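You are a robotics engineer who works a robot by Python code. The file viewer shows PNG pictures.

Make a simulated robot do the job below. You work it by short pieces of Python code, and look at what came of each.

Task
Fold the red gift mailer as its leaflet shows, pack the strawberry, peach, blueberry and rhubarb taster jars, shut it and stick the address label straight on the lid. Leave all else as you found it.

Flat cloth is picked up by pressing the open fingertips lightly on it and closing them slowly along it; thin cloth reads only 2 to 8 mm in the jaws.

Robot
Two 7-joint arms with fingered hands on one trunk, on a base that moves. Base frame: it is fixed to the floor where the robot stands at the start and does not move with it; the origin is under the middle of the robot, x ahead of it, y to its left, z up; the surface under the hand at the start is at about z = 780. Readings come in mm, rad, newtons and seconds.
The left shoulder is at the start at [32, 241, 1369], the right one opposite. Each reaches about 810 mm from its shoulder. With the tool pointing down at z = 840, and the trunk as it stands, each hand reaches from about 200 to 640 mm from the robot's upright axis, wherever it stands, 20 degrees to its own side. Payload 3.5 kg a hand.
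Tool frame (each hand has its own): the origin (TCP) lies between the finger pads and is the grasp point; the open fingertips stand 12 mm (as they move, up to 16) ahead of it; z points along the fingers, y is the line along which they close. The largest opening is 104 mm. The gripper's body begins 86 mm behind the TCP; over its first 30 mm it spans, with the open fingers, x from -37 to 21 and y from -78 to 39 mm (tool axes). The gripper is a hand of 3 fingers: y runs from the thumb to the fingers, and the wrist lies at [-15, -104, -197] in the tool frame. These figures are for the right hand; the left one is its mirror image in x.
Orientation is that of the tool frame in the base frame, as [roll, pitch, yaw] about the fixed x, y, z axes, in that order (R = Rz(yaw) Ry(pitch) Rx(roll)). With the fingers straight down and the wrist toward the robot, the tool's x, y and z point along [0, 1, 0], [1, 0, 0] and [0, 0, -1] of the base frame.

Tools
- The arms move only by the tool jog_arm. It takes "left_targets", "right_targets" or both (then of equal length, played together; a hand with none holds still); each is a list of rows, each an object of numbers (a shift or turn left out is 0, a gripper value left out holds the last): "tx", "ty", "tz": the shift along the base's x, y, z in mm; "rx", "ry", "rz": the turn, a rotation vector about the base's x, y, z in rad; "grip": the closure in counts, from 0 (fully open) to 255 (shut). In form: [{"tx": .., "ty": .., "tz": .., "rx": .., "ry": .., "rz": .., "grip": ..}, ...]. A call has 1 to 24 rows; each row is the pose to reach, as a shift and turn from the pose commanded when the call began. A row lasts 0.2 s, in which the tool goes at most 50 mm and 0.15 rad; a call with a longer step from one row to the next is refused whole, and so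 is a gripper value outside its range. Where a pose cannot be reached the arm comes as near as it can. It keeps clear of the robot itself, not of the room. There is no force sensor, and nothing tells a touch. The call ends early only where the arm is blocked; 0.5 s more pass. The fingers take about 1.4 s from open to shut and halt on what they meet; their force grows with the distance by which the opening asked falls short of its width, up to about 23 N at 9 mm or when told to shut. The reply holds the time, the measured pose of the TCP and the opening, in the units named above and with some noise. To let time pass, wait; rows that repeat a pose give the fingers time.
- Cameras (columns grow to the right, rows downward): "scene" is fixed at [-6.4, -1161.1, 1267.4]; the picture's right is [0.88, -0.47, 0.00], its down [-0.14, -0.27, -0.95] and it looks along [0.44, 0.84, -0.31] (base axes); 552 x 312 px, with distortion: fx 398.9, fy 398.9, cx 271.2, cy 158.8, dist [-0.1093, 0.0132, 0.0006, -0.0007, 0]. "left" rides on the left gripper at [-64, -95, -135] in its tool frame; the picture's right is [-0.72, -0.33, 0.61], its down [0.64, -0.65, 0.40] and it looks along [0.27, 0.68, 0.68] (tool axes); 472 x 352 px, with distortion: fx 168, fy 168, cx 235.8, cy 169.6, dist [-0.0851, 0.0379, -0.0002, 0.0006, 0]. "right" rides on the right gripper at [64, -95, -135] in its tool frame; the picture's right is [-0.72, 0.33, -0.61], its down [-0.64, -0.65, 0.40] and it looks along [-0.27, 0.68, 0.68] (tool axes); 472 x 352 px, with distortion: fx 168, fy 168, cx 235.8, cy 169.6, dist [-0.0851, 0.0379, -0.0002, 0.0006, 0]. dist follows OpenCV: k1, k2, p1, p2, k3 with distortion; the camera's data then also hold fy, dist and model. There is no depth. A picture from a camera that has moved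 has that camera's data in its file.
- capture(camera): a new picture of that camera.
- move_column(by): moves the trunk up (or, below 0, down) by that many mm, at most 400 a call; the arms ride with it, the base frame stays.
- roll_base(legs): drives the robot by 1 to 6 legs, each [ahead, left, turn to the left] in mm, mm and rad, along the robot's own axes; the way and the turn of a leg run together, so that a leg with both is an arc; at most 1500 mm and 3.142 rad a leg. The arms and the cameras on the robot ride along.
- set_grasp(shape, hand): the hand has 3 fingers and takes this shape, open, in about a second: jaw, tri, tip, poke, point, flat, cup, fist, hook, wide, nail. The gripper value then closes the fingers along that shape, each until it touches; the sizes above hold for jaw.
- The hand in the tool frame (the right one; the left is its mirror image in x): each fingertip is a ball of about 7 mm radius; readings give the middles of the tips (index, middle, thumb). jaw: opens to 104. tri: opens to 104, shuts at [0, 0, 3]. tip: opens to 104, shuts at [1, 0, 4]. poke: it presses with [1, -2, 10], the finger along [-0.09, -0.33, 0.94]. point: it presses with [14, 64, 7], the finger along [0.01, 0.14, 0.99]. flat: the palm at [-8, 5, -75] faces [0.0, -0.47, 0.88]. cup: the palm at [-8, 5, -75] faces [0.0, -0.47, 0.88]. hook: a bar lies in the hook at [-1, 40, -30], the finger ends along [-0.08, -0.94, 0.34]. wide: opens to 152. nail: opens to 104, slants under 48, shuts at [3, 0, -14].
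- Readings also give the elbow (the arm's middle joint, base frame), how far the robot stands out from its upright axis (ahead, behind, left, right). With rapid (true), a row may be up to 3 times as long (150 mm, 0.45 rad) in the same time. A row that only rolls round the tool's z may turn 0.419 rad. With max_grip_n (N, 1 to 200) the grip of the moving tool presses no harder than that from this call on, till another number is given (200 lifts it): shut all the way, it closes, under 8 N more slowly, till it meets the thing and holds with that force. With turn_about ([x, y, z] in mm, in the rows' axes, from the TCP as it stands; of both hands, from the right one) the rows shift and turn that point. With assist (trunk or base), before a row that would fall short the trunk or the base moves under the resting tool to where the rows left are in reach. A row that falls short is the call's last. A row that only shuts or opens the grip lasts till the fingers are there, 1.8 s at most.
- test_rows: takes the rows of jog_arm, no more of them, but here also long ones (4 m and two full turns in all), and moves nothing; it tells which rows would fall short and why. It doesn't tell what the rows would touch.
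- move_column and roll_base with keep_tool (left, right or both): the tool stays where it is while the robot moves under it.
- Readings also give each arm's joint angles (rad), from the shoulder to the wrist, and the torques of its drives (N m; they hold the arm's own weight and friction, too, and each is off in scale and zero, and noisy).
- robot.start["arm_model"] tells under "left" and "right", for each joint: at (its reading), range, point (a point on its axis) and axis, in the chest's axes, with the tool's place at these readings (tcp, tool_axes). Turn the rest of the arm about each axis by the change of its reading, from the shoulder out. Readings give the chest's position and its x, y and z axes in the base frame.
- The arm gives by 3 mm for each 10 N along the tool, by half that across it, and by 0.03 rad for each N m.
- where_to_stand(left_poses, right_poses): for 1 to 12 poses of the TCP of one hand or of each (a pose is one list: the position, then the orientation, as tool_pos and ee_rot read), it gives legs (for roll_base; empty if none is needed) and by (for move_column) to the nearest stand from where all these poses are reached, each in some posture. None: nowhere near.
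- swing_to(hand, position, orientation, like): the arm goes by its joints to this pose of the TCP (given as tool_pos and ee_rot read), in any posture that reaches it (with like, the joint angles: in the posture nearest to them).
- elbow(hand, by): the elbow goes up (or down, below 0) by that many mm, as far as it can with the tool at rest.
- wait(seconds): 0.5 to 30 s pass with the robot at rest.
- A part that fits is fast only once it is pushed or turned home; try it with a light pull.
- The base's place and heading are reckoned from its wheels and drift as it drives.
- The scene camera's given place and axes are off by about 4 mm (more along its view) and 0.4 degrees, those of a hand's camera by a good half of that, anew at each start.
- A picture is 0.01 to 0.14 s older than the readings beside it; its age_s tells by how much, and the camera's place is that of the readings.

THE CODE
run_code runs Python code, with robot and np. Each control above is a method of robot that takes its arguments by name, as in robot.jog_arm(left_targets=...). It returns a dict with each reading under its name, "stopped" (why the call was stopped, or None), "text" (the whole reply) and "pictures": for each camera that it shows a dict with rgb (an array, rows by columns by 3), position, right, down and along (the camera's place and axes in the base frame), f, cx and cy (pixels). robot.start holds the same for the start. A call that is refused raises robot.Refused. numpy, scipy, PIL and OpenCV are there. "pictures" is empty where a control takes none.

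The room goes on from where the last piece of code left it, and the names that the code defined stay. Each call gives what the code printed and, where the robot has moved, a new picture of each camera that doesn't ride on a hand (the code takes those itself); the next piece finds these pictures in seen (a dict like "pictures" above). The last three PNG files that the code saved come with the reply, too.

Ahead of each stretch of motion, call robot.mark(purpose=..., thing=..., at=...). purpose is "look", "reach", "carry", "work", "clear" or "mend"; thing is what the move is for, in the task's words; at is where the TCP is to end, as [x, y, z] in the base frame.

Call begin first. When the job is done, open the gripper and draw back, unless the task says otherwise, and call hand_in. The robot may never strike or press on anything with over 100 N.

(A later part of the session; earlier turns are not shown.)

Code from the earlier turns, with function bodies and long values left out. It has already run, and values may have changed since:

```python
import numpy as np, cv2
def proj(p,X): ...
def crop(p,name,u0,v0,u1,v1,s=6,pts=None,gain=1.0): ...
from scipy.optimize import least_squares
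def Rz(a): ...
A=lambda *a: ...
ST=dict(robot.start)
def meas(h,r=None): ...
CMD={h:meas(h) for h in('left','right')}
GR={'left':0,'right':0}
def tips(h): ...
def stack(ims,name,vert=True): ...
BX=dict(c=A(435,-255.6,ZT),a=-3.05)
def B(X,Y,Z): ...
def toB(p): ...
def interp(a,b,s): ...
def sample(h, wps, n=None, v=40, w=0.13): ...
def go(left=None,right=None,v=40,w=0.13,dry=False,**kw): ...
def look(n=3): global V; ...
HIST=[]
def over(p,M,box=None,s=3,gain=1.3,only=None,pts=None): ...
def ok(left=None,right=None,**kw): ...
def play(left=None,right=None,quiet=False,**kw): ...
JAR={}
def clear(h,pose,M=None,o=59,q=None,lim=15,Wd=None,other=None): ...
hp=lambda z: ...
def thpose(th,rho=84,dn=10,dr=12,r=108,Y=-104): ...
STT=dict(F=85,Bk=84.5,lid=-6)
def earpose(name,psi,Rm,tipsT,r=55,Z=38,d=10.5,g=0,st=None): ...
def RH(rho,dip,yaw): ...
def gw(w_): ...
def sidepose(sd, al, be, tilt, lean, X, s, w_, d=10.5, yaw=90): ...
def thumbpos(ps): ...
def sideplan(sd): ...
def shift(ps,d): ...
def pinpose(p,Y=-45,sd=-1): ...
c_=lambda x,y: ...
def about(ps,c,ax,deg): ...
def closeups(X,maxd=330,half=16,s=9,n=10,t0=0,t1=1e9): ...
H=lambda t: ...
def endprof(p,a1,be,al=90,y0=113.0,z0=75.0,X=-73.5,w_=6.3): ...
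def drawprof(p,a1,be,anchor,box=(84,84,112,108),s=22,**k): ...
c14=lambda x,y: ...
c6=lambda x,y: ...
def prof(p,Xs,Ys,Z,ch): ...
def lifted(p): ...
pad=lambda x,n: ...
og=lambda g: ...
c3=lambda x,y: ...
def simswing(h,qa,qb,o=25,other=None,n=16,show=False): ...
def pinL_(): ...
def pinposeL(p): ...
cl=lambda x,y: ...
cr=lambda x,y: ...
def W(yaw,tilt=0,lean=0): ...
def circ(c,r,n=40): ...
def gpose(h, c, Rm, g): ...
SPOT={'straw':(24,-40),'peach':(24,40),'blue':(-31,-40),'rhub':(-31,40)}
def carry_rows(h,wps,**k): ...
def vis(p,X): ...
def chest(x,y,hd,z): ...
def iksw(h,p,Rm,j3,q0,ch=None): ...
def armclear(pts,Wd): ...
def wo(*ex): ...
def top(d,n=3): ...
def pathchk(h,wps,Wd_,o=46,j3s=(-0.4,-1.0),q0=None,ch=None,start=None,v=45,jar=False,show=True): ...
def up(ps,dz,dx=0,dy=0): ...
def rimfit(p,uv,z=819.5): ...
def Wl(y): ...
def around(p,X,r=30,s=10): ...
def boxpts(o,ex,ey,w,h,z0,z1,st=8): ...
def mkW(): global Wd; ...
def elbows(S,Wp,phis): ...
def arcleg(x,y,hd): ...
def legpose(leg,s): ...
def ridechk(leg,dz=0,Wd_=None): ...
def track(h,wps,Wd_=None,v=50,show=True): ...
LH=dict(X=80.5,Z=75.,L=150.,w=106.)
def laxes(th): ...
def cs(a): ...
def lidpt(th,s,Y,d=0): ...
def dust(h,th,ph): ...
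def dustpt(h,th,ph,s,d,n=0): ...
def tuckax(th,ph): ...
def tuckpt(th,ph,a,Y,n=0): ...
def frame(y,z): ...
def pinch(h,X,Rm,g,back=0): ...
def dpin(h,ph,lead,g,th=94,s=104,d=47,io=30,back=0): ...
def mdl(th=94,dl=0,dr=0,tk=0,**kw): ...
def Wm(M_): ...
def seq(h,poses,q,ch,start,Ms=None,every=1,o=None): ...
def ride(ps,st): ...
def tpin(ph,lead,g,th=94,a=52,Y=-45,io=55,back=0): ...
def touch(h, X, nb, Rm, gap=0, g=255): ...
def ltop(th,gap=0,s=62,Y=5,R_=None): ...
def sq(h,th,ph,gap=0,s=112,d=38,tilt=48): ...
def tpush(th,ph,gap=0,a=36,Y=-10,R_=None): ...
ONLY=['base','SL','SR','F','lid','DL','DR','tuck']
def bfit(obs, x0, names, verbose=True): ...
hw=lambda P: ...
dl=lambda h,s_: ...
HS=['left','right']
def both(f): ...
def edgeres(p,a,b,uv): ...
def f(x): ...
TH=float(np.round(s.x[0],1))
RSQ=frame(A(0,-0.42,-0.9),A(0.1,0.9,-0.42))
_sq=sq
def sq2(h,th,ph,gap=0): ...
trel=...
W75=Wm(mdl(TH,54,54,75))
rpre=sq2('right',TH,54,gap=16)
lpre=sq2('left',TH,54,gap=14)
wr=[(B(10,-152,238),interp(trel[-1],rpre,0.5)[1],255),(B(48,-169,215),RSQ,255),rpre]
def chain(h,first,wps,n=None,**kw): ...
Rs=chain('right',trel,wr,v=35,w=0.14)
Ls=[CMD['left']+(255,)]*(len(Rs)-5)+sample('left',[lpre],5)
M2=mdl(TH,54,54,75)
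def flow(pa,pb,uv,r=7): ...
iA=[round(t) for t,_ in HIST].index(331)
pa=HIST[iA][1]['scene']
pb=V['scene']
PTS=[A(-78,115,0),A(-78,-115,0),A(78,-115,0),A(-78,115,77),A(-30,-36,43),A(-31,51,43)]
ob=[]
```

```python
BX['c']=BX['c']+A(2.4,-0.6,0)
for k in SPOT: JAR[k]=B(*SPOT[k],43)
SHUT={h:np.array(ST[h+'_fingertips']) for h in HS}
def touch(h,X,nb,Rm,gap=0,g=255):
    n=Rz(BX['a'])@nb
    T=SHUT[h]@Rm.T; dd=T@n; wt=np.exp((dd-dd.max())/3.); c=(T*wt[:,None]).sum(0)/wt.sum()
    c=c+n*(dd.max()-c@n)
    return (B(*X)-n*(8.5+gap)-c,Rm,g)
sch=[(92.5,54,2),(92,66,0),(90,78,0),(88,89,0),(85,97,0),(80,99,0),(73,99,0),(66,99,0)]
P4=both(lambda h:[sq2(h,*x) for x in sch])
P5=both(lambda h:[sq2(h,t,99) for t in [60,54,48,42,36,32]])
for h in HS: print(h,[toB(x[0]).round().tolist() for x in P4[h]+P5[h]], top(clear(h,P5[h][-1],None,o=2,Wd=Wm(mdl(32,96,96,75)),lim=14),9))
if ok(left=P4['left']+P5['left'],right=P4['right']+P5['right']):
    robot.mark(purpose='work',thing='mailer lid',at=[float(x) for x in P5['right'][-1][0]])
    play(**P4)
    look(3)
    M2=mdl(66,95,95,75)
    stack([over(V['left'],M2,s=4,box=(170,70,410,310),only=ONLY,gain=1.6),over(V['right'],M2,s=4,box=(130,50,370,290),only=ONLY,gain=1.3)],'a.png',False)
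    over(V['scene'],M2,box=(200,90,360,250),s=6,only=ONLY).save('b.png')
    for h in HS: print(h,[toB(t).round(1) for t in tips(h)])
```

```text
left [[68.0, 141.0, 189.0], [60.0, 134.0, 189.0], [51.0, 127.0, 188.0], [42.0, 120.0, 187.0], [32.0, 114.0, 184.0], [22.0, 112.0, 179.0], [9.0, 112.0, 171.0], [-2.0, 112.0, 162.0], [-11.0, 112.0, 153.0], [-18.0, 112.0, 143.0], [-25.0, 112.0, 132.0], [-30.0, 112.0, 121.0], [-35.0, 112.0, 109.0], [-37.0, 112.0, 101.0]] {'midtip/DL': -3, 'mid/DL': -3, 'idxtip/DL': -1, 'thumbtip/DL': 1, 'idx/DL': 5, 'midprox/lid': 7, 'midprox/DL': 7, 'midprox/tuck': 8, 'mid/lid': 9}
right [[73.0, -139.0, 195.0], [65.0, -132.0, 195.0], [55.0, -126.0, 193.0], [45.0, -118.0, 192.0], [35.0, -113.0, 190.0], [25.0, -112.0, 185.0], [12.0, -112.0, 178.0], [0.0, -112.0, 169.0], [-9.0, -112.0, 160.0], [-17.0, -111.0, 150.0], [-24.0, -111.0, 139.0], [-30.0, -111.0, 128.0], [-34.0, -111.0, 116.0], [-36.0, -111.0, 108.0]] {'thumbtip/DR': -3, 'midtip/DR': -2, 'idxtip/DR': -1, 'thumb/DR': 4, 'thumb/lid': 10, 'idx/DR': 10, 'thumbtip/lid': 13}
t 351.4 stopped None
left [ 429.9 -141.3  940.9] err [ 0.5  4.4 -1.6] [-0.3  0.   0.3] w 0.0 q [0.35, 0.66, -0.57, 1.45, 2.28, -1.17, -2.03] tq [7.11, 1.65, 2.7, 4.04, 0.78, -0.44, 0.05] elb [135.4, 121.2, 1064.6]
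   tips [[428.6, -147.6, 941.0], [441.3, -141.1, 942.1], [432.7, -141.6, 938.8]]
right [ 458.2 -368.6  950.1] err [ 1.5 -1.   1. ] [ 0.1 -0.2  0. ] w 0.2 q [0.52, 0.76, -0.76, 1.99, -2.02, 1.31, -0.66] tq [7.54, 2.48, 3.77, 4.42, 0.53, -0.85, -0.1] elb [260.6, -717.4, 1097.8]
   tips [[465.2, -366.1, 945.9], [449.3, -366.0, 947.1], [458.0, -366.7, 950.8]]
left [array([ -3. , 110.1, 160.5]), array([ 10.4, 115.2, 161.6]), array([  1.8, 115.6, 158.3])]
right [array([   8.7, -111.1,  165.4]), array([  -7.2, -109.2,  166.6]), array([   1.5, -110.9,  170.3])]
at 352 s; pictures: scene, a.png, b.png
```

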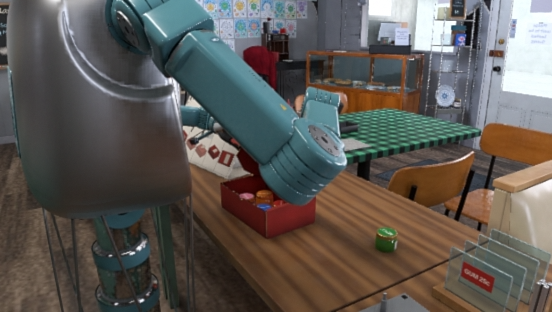

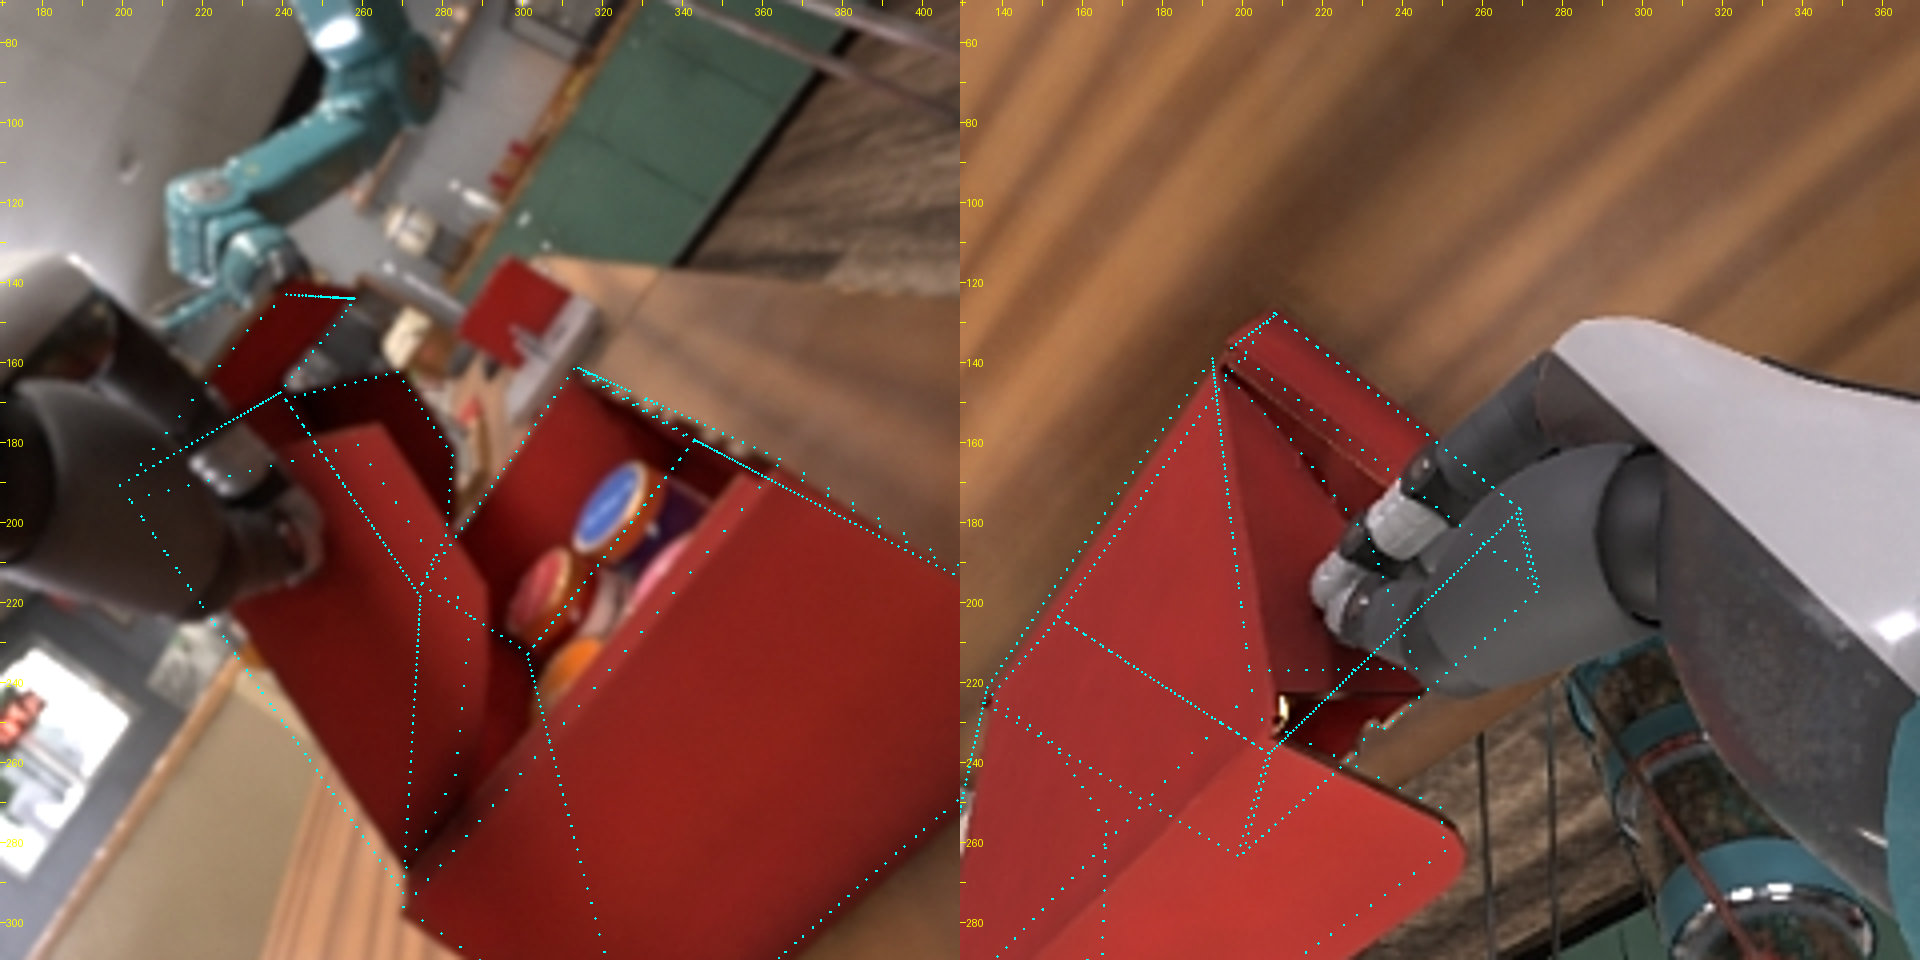

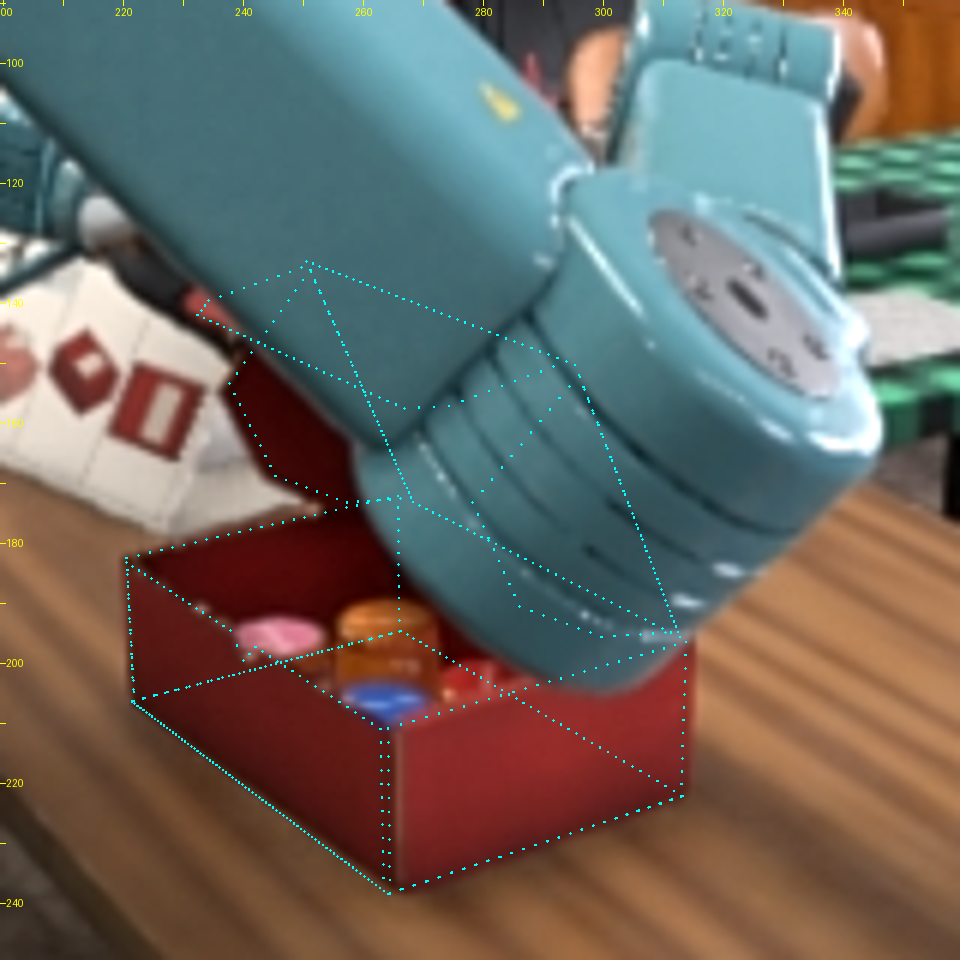

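```python
stack([crop(V['left'],None,205,135,325,305,6,gain=2.0),crop(V['right'],None,170,120,280,275,6,gain=1.4)],'a.png',False)
pl_,pr_,ps_=V['left'],V['right'],V['scene']
def dp(h,k,s,d,n=0):
    sg=1 if h=='left' else -1
    def fn(P):
        u,m=dust(h,P['th'],P[k]); return lidpt(P['th'],s if not isinstance(s,str) else P[s],sg*P['w'])+d*u+n*m
    return fn
obs=[(pl_,dp('left','pL','s1',63.5,-1.5),(265,175.5)),(pl_,dp('right','pR','s1',63.5,1.5),(270.5,162)),(pr_,dp('right','pR','s1',63.5,-1.5),(246.5,222)),
 (pr_,dp('right','pR',143,0,-1.5),(208,222.3)),(pr_,dp('right','pR',3,0,-1.5),(195.5,141.5)),(ps_,dp('left','pL','s1',63.5),(237,154)),(pl_,dp('left','pL',3,0,-1.5),(271,289))]
F_=bfit(obs,[65,95,95,104,121],['th','pL','pR','w','s1'])
F_=bfit(obs,[65,95,95,104,121,0,0],['th','pL','pR','w','s1','dx','dy'])
```

```text
{'th': 62.5, 'pL': 97.8, 'pR': 97.2, 'w': 102.5, 's1': 124.1} res [[-1.3, -0.0], [0.2, -1.4], [-1.0, -0.9], [1.2, -0.3], [-3.4, -0.2], [-0.1, 0.8], [-2.2, 0.0]]
{'th': 64.4, 'pL': 99.2, 'pR': 98.0, 'w': 104.5, 's1': 120.3, 'dx': -4.1, 'dy': 0.3} res [[-1.8, 0.3], [0.0, -1.3], [-1.0, -1.1], [1.5, 0.5], [-0.7, 0.9], [-0.2, 0.6], [-0.4, -0.3]]
at 352 s; pictures: a.png
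```

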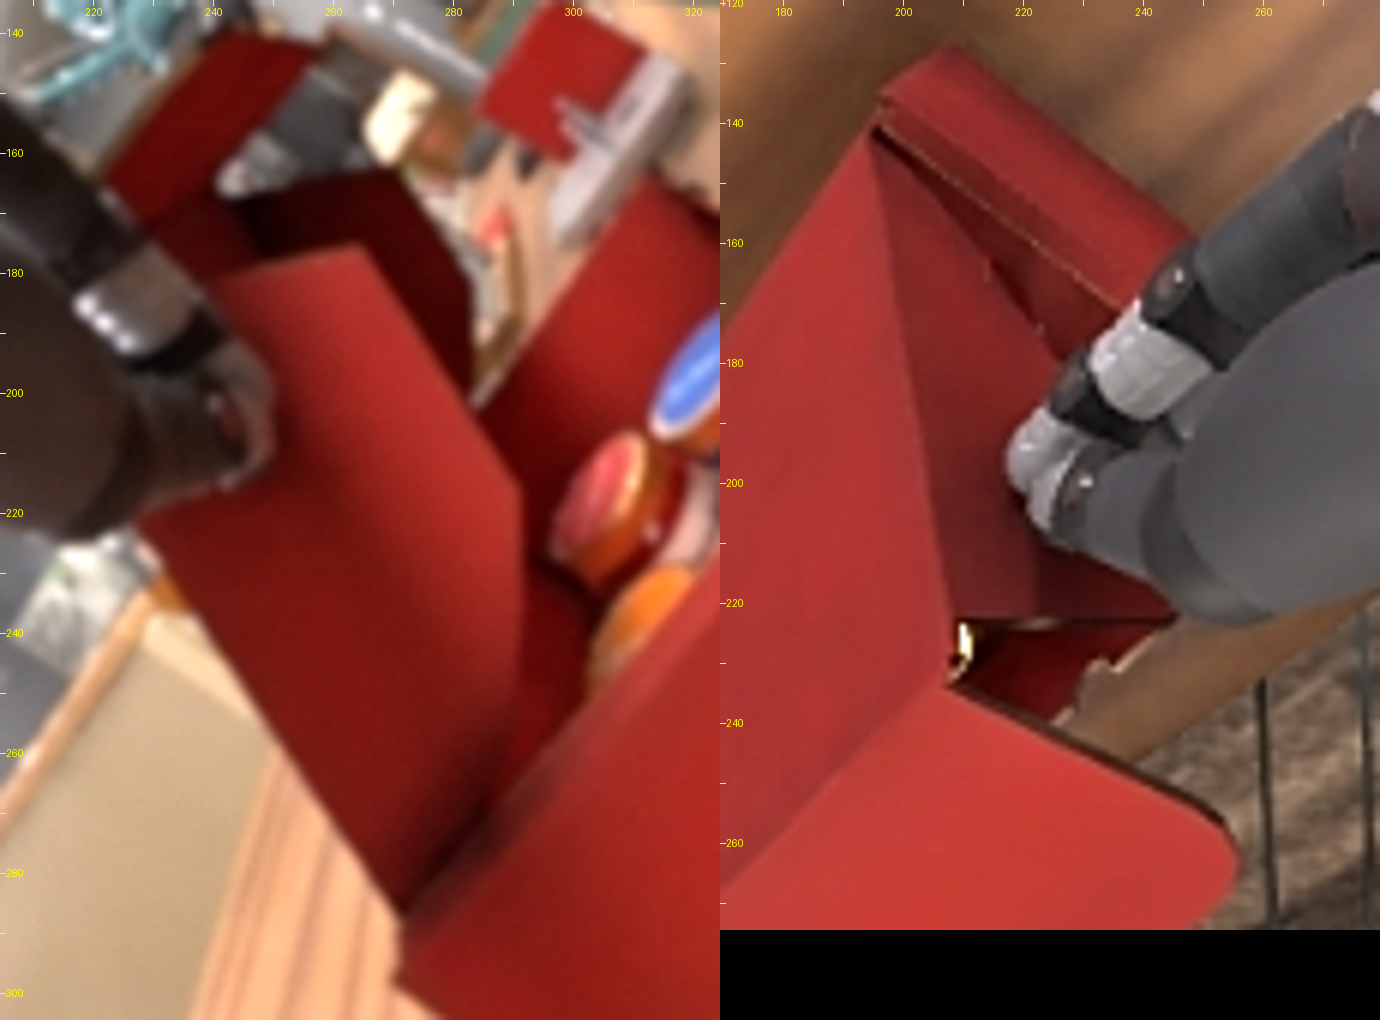

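```python
P5=both(lambda h:[sq2(h,t,p_) for t,p_ in [(60,98.5),(54,98),(48,98),(43,97.5),(38,97),(34,96)]])
play(**P5)
look(3)
LH['X']=77.5; STT['Bk']=90.5; LH['w']=104.5
M2=mdl(32,93,93,75)
stack([over(V['left'],M2,s=4,box=(150,70,390,330),only=ONLY,gain=1.6),over(V['right'],M2,s=4,box=(90,50,330,310),only=ONLY,gain=1.3)],'a.png',False)
over(V['scene'],M2,box=(200,90,360,250),s=6,only=ONLY).save('b.png')
for h in HS: print(h,[toB(t).round(1) for t in tips(h)])
```

```text
t 356.0 stopped None
left [ 396.5 -145.6  885.9] err [ 0.   1.2 -0.9] [-0.2  0.3 -0. ] w 0.0 q [0.18, 0.6, -0.5, 1.4, 2.22, -1.21, -2.48] tq [6.28, 4.16, 3.13, 3.46, 0.73, -0.11, 0.08] elb [98.0, 102.1, 1046.2]
   tips [[393.7, -153.0, 883.4], [407.3, -148.0, 892.1], [399.6, -145.3, 884.6]]
right [ 422.  -374.3  891. ] err [-0.4 -1.  -1.5] [ 0.1 -0.1  0.1] w 0.2 q [0.37, 0.79, -0.81, 1.98, -2.12, 1.16, -0.7] tq [6.85, 4.13, 4.3, 4.25, 0.15, -0.34, 0.03] elb [230.4, -727.5, 1087.5]
   tips [[429.0, -371.8, 886.8], [413.1, -371.7, 888.0], [421.8, -372.4, 891.7]]
left [array([-38.2, 108.7, 102.9]), array([-24.2, 112.2, 111.6]), array([-31.6, 115.8, 104.1])]
right [array([ -27.9, -112.6,  106.3]), array([ -43.8, -110.8,  107.5]), array([ -35.2, -112.5,  111.2])]
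at 357 s; pictures: scene, a.png, b.png
```

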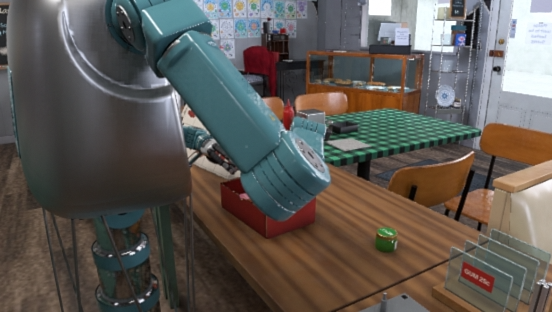

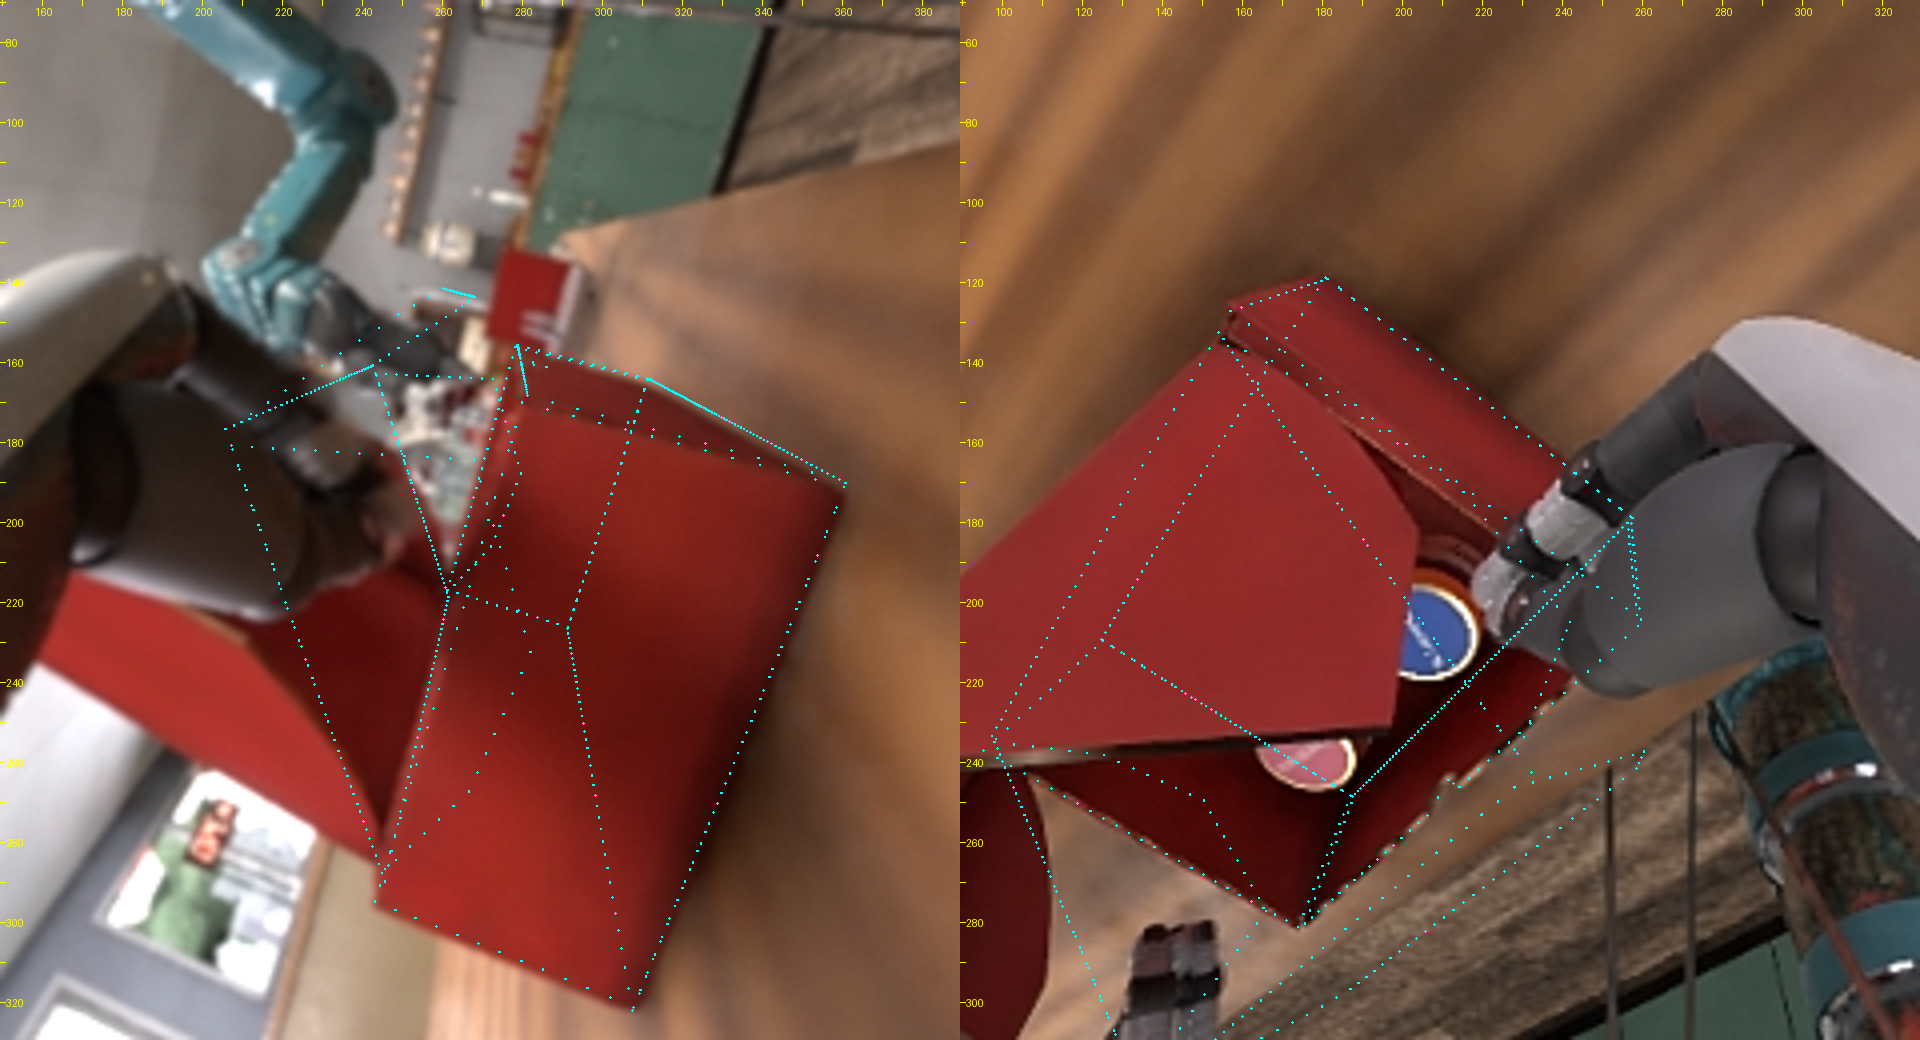

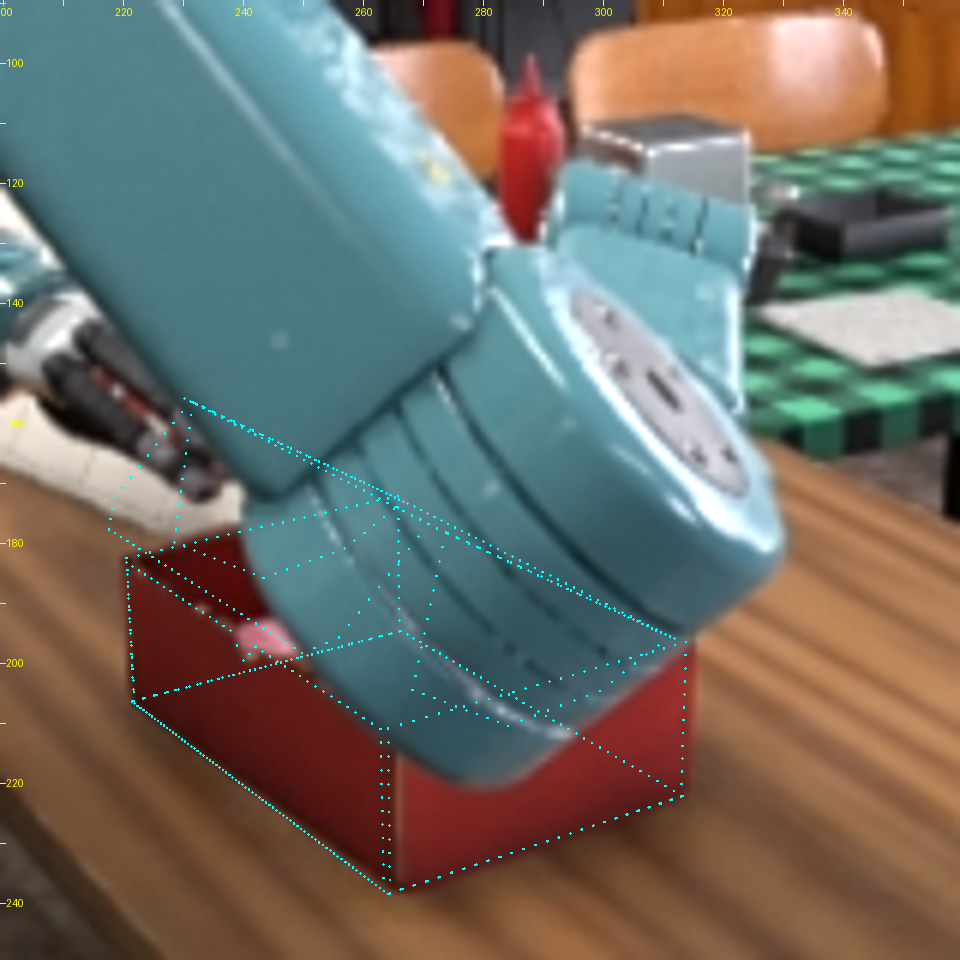

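```python
pl_,pr_,ps_=V['left'],V['right'],V['scene']
stack([crop(pl_,None,0,0,472,352,2,gain=1.6),crop(pr_,None,0,0,472,352,2,gain=1.3)],'a.png',False)
LH['X']=79
obs=[(pr_,dp('right','pR',121,63.5,-1.5),(197,230.5)),(pr_,dp('right','pR',63,63,-1.5),(203.7,182)),(pl_,dp('left','pL',63,63,0),(209,227))]
def f(x):
    P=dict(zip(['th','pL','pR'],x)); P['w']=104.5; o=[]
    for p,fn,uv in obs: o+=list(proj(p,B(*fn(P)))-uv)
    o.append(edgeres(pl_,B(*lidpt(x[0],0,104.5,-1.5)),B(*lidpt(x[0],148,104.5,-1.5)),(160,236)))
    o.append(edgeres(pr_,B(*lidpt(x[0],0,-104.5,-1.5)),B(*lidpt(x[0],148,-104.5,-1.5)),(90,192)))
    return o
s=least_squares(f,[88,60,60]); print(s.x,s.fun)
```

```text
[77.2 75.8 75.7] [-2.1  0.6 -3.1 -3.   7.6  4.9  0.1  0.7]
at 357 s; pictures: a.png
```

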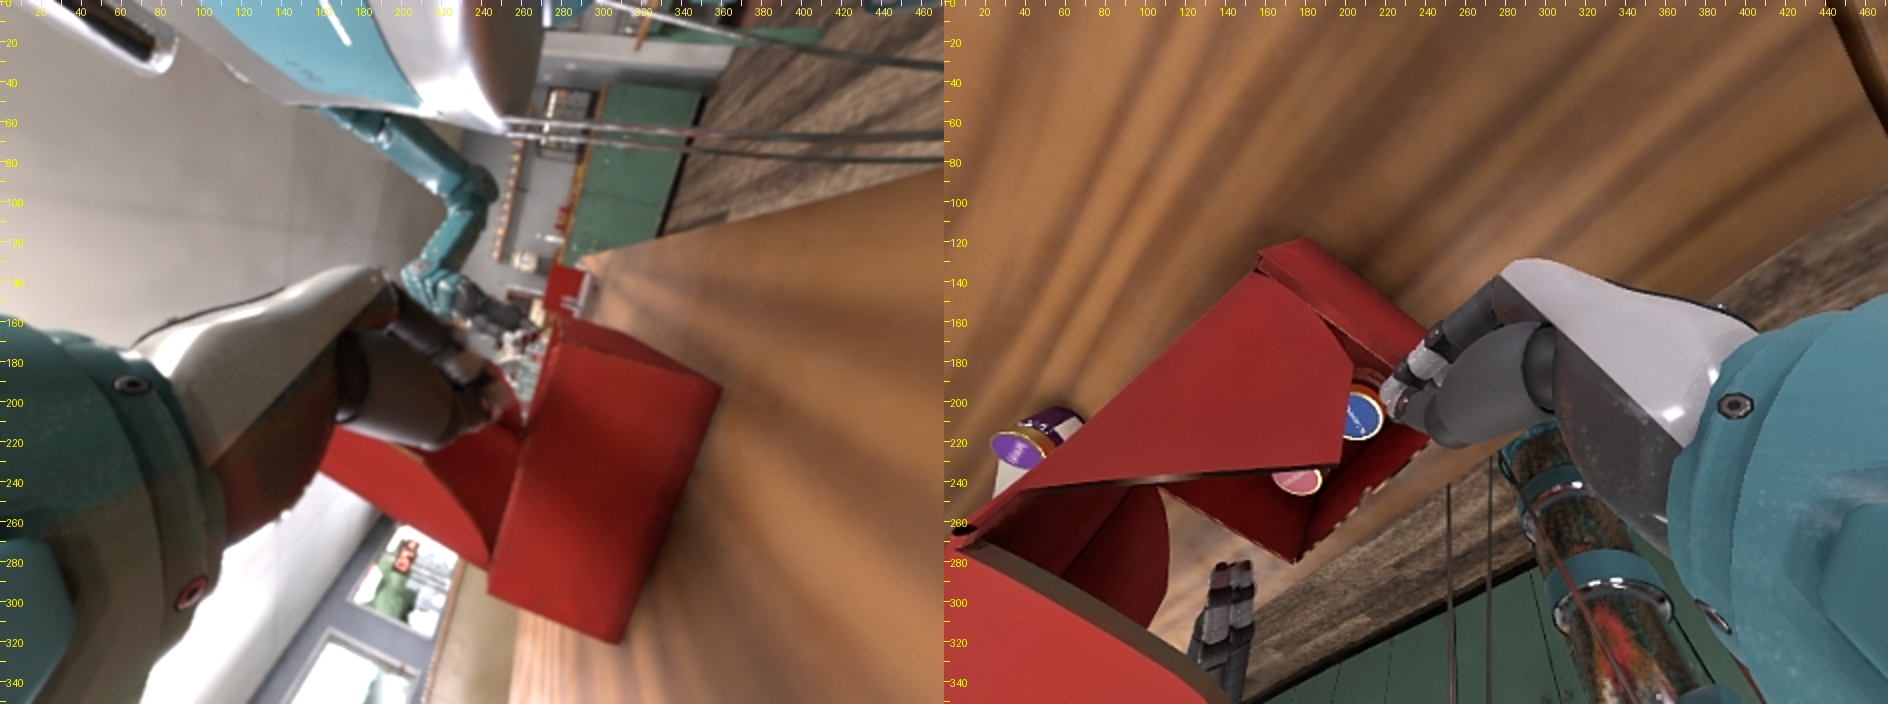

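```python
def corner(th,off=0,lift=0,kap=38,Yt=109.5,s=110,dt=36,Yf=82):
    es,ed=laxes(th)
    T=lidpt(th,s,Yt+off,dt-lift); Fm=lidpt(th,s+2,Yf+off,-11-lift)
    y=Fm-T; dist=np.linalg.norm(y); y=y/dist
    z0=np.cross(es,y); z0=z0*np.sign(z0@ed)/np.linalg.norm(z0); c,sn=cs(kap)
    Rm=frame(y,z0*c-es*sn)
    return (B(*(T+Fm)/2)-Rm@A(1.2,0,3.7),Rm,gw(dist-15.5))
def sqr(th,ph,gap=0): return touch('right',dustpt('right',th,ph,117,35),dust('right',th,ph)[1],RSQ,gap)
W77=Wm(mdl(77,75,75,75))
lpre=corner(77,off=24,lift=5); rpre=sqr(77,75,gap=12)
wl=[(B(-22,150,122),interp(meas('left'),lpre,0.25)[1],gw(20)),(B(22,158,178),interp(meas('left'),lpre,0.75)[1],lpre[2]),lpre]
wr=[(B(-25,-148,122),RSQ,255),(B(15,-150,172),RSQ,255),rpre]
print(toB(lpre[0]).round(),toB(rpre[0]).round(),lpre[2])
for h,w_ in [('left',wl),('right',wr)]:
    pathchk(h,w_,W77,o=None,j3s=(-0.7,),v=22)
track('left',wl+[corner(t) for t in [72,60,45,32]],W77)
for t in [72,50,32]:
    ps=corner(t); print(t,top(clear('left',ps,None,o=og(ps[2]),Wd=Wm(mdl(t,94,94,75)),lim=16),10))
```

```text
[ 47. 122. 184.] [  32. -138.  184.] 157.58335386400023
[ 400. -131.  894.] [0] [0.26, 0.75, -0.7, 1.45, 2.45, -1.05, -2.41] {'midtip/DL': 15, 'mid/DL': 18, 'midprox/DL': 23}
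[ 404. -114.  901.] [0] [0.27, 0.8, -0.7, 1.47, 2.48, -1.01, -2.23] {'midtip/DL': 10, 'mid/DL': 10, 'midprox/DL': 18}
[ 412. -108.  912.] [0] [0.28, 0.83, -0.7, 1.51, 2.48, -0.94, -2.01] {'midtip/DL': 7, 'mid/DL': 7, 'idxtip/DL': 13}
[ 422. -105.  924.] [0] [0.31, 0.86, -0.7, 1.55, 2.44, -0.87, -1.77] {'idxtip/DL': 4, 'idx/DL': 11, 'midtip/DL': 11}
[ 431. -102.  937.] [0] [0.34, 0.88, -0.7, 1.59, 2.38, -0.82, -1.51] {'idxtip/DL': 8, 'idx/DL': 16, 'midtip/DL': 16}
[441. -99. 949.] [0] [0.38, 0.89, -0.7, 1.61, 2.3, -0.78, -1.23] {'idxtip/DL': 13, 'idx/DL': 21, 'midtip/DL': 22}
[ 451. -101.  959.] [0] [0.43, 0.88, -0.7, 1.62, 2.18, -0.77, -0.93] {'idxtip/DL': 14, 'idxtip/lid': 21, 'idx/DL': 22}
[ 464. -116.  962.] [0] [0.47, 0.82, -0.7, 1.62, 2.01, -0.77, -0.61] {'idxtip/lid': 3, 'idxtip/DL': 3, 'idx/lid': 12}
[ 477. -131.  965.] [0] [0.52, 0.76, -0.7, 1.6, 1.86, -0.81, -0.32] {'idxtip/lid': 6, 'idxtip/DL': 6, 'thumbtip/DL': 10}
[ 430. -392.  898.] [0] [0.31, 0.8, -0.7, 1.98, -2.08, 1.21, -0.76] {'thumb/DR': 22, 'idxtip/DR': 22, 'thumbtip/DR': 23}
[ 439. -406.  906.] [0] [0.34, 0.85, -0.7, 1.97, -2.02, 1.2, -0.78] {'thumbtip/DR': 22, 'idxtip/DR': 24, 'thumb/DR': 27}
[ 452. -406.  922.] [0] [0.4, 0.84, -0.7, 1.97, -1.98, 1.24, -0.78] {'thumbtip/DR': 13, 'idxtip/DR': 18, 'thumb/DR': 22}
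[ 465. -405.  939.] [0] [0.46, 0.84, -0.7, 1.95, -1.95, 1.27, -0.77] {'thumbtip/DR': 15, 'midtip/DR': 17, 'idxtip/DR': 21}
[ 478. -402.  954.] [0] [0.52, 0.83, -0.7, 1.93, -1.92, 1.31, -0.76] {'thumbtip/DR': 18, 'midtip/DR': 19, 'idxtip/DR': 25}
[ 492. -390.  965.] [0] [0.57, 0.77, -0.7, 1.9, -1.93, 1.36, -0.75] {'thumbtip/DR': 13, 'midtip/DR': 14, 'idxtip/DR': 19}
[ 400. -130.  894.] 0 [0.17, 0.65, -0.49, 1.45, 2.26, -1.15, -2.29] [  94.  115. 1054.] {'fore/leaflet': 116, 'fore/DL': 180}
[ 404. -113.  901.] 0 [0.17, 0.7, -0.49, 1.47, 2.3, -1.09, -2.11] [  92.  128. 1063.] {'fore/leaflet': 119, 'fore/DL': 193}
[ 413. -108.  913.] 0 [0.2, 0.75, -0.52, 1.52, 2.31, -1.01, -1.89] [  96.  138. 1073.] {'fore/leaflet': 123, 'fore/DL': 196}
[ 423. -105.  926.] 0 [0.25, 0.8, -0.57, 1.56, 2.31, -0.92, -1.65] [ 103.  149. 1084.] {'fore/leaflet': 126, 'fore/DL': 197}
[ 433. -102.  939.] 0 [0.31, 0.84, -0.62, 1.59, 2.29, -0.84, -1.41] [ 112.  159. 1097.] {'fore/leaflet': 129, 'fore/DL': 199}
[443. -99. 952.] 0 [0.39, 0.89, -0.69, 1.62, 2.27, -0.78, -1.15] [ 123.  169. 1111.] {'fore/leaflet': 130, 'fore/DL': 204}
[ 455. -105.  960.] 0 [0.49, 0.9, -0.79, 1.62, 2.21, -0.72, -0.88] [ 139.  172. 1121.] {'fore/leaflet': 127, 'fore/DL': 199}
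[ 468. -121.  963.] 0 [0.61, 0.88, -0.9, 1.61, 2.13, -0.68, -0.59] [ 160.  169. 1128.] {'fore/leaflet': 122, 'fore/DL': 185}
[ 470. -146.  962.] 0 [0.65, 0.86, -0.99, 1.66, 2.04, -0.58, -0.42] [ 169.  166. 1128.] {'fore/leaflet': 129, 'fore/DL': 161}
[ 452. -158.  952.] 0 [0.5, 0.88, -0.92, 1.76, 2.02, -0.45, -0.61] [ 142.  166. 1115.] {'fore/DL': 147, 'fore/tuck': 153}
[ 435. -159.  939.] 0 [0.29, 0.84, -0.76, 1.81, 2.06, -0.42, -0.93] [ 106.  156. 1091.] {'fore/DL': 144, 'fore/tuck': 155}
[ 421. -161.  924.] 0 [0.07, 0.73, -0.56, 1.8, 2.12, -0.48, -1.3] [  67.  129. 1063.] {'fore/DL': 147, 'fore/tuck': 163}
[ 409. -162.  906.] 0 [-0.07, 0.59, -0.4, 1.74, 2.19, -0.61, -1.67] [  35.   93. 1039.] {'fore/DL': 155, 'fore/SL': 162}
72 {'thumbtip/DL': -2, 'idxtip/lid': 1, 'idx/lid': 5, 'midtip/lid': 6, 'thumb/DL': 8, 'idx/DL': 12, 'idxprox/lid': 13, 'idxprox/DL': 13, 'idxtip/DL': 14, 'idx/tuck': 14}
50 {'thumbtip/DL': -2, 'idxtip/lid': 1, 'idx/lid': 5, 'midtip/lid': 6, 'thumb/DL': 8, 'idx/DL': 12, 'idxprox/lid': 13, 'idxprox/DL': 13, 'idxtip/DL': 14, 'idx/tuck': 14}
32 {'thumbtip/DL': -3, 'idxtip/lid': 1, 'idx/lid': 5, 'midtip/lid': 6, 'thumb/DL': 8, 'idx/DL': 12, 'idxprox/lid': 13, 'idxprox/DL': 13, 'idxtip/DL': 14, 'idx/tuck': 14}
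at 357 s; pictures: none, as the robot has not moved
```

```python
lpre=corner(77,off=22,lift=4)
wl=[(B(-24,153,122),interp(meas('left'),lpre,0.22)[1],255),(B(22,160,172),interp(meas('left'),lpre,0.7)[1],gw(12)),corner(77,off=44,lift=9),lpre]
pathchk('left',wl,W77,o=None,j3s=(-0.7,),v=18)
if ok(left=wl,right=wr):
    robot.mark(purpose='mend',thing='mailer lid',at=[float(x) for x in lpre[0]])
    go(left=wl,right=wr,v=30,w=0.14)
    look(3)
    M2=mdl(77,75,75,75)
    stack([over(V['left'],M2,s=4,box=(150,70,390,330),only=ONLY,gain=1.6),over(V['right'],M2,s=4,box=(110,70,350,330),only=ONLY,gain=1.3)],'a.png',False)
    over(V['scene'],M2,box=(200,90,360,250),s=6,only=ONLY).save('b.png')
    for h in HS: print(h,[toB(t).round(1) for t in tips(h)])
```

```text
[ 399. -130.  893.] [0] [0.26, 0.75, -0.7, 1.44, 2.45, -1.07, -2.44] {'midtip/DL': 16, 'mid/DL': 19, 'midprox/DL': 26}
[ 402. -114.  900.] [0] [0.26, 0.8, -0.7, 1.46, 2.49, -1.03, -2.3] {'midtip/DL': 17, 'mid/DL': 17, 'midprox/DL': 25}
[ 410. -106.  910.] [0] [0.28, 0.83, -0.7, 1.5, 2.49, -0.97, -2.09] {'mid/DL': 17, 'midtip/DL': 18, 'idxtip/DL': 24}
[ 421. -102.  923.] [0] [0.31, 0.86, -0.7, 1.54, 2.46, -0.89, -1.83] {'idxtip/DL': 15, 'midtip/DL': 20, 'mid/DL': 21}
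[433. -99. 936.] [0] [0.35, 0.87, -0.7, 1.57, 2.4, -0.83, -1.55] {'idxtip/DL': 17, 'idx/DL': 24, 'midtip/DL': 26}
[444. -96. 949.] [0] [0.39, 0.88, -0.7, 1.59, 2.3, -0.8, -1.24] {'idxtip/DL': 22, 'idx/DL': 29, 'midtip/DL': 31}
[ 457. -100.  956.] [0] [0.44, 0.86, -0.7, 1.59, 2.17, -0.78, -0.92] {'idxtip/DL': 20, 'idxtip/lid': 28, 'idx/DL': 28}
[ 469. -106.  962.] [0] [0.49, 0.83, -0.7, 1.58, 2.03, -0.8, -0.6] {'idxtip/lid': 15, 'idxtip/DL': 15, 'idx/lid': 24}
[ 478. -115.  966.] [0] [0.53, 0.79, -0.7, 1.57, 1.92, -0.82, -0.37] {'idxtip/lid': 12, 'idxtip/DL': 12, 'idx/lid': 21}
[ 476. -133.  965.] [0] [0.52, 0.76, -0.7, 1.6, 1.85, -0.8, -0.31] {'idxtip/lid': 5, 'idxtip/DL': 6, 'thumbtip/DL': 8}
t 362.1 stopped None
left [ 477.8 -130.7  964.5] err [ 1.5  1.9 -0.1] [-0.2  0.1 -0.2] w 38.0 q [0.69, 0.86, -0.98, 1.59, 2.09, -0.66, -0.43] tq [8.95, 4.76, 5.39, 2.6, 0.46, 0.39, -0.09] elb [174.3, 165.6, 1133.8]
   tips [[498.7, -148.9, 971.6], [505.2, -138.7, 960.1], [453.0, -120.8, 957.5]]
right [ 494.1 -391.1  963.4] err [ 2.2 -0.6 -1.3] [ 0.1 -0.   0.2] w 0.2 q [0.6, 0.79, -0.74, 1.88, -1.91, 1.33, -0.76] tq [8.98, 3.47, 4.97, 3.24, 0.17, -0.49, 0.05] elb [277.0, -721.9, 1114.4]
   tips [[501.1, -388.6, 959.2], [485.2, -388.6, 960.4], [493.9, -389.2, 964.1]]
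left [array([ 66.6, 100.9, 191.1]), array([ 74.2, 110.3, 179.6]), array([ 24.3, 134. , 177. ])]
right [array([  41.8, -137.5,  178.7]), array([  25.9, -135.6,  179.9]), array([  34.6, -137.3,  183.6])]
at 362 s; pictures: scene, a.png, b.png
```

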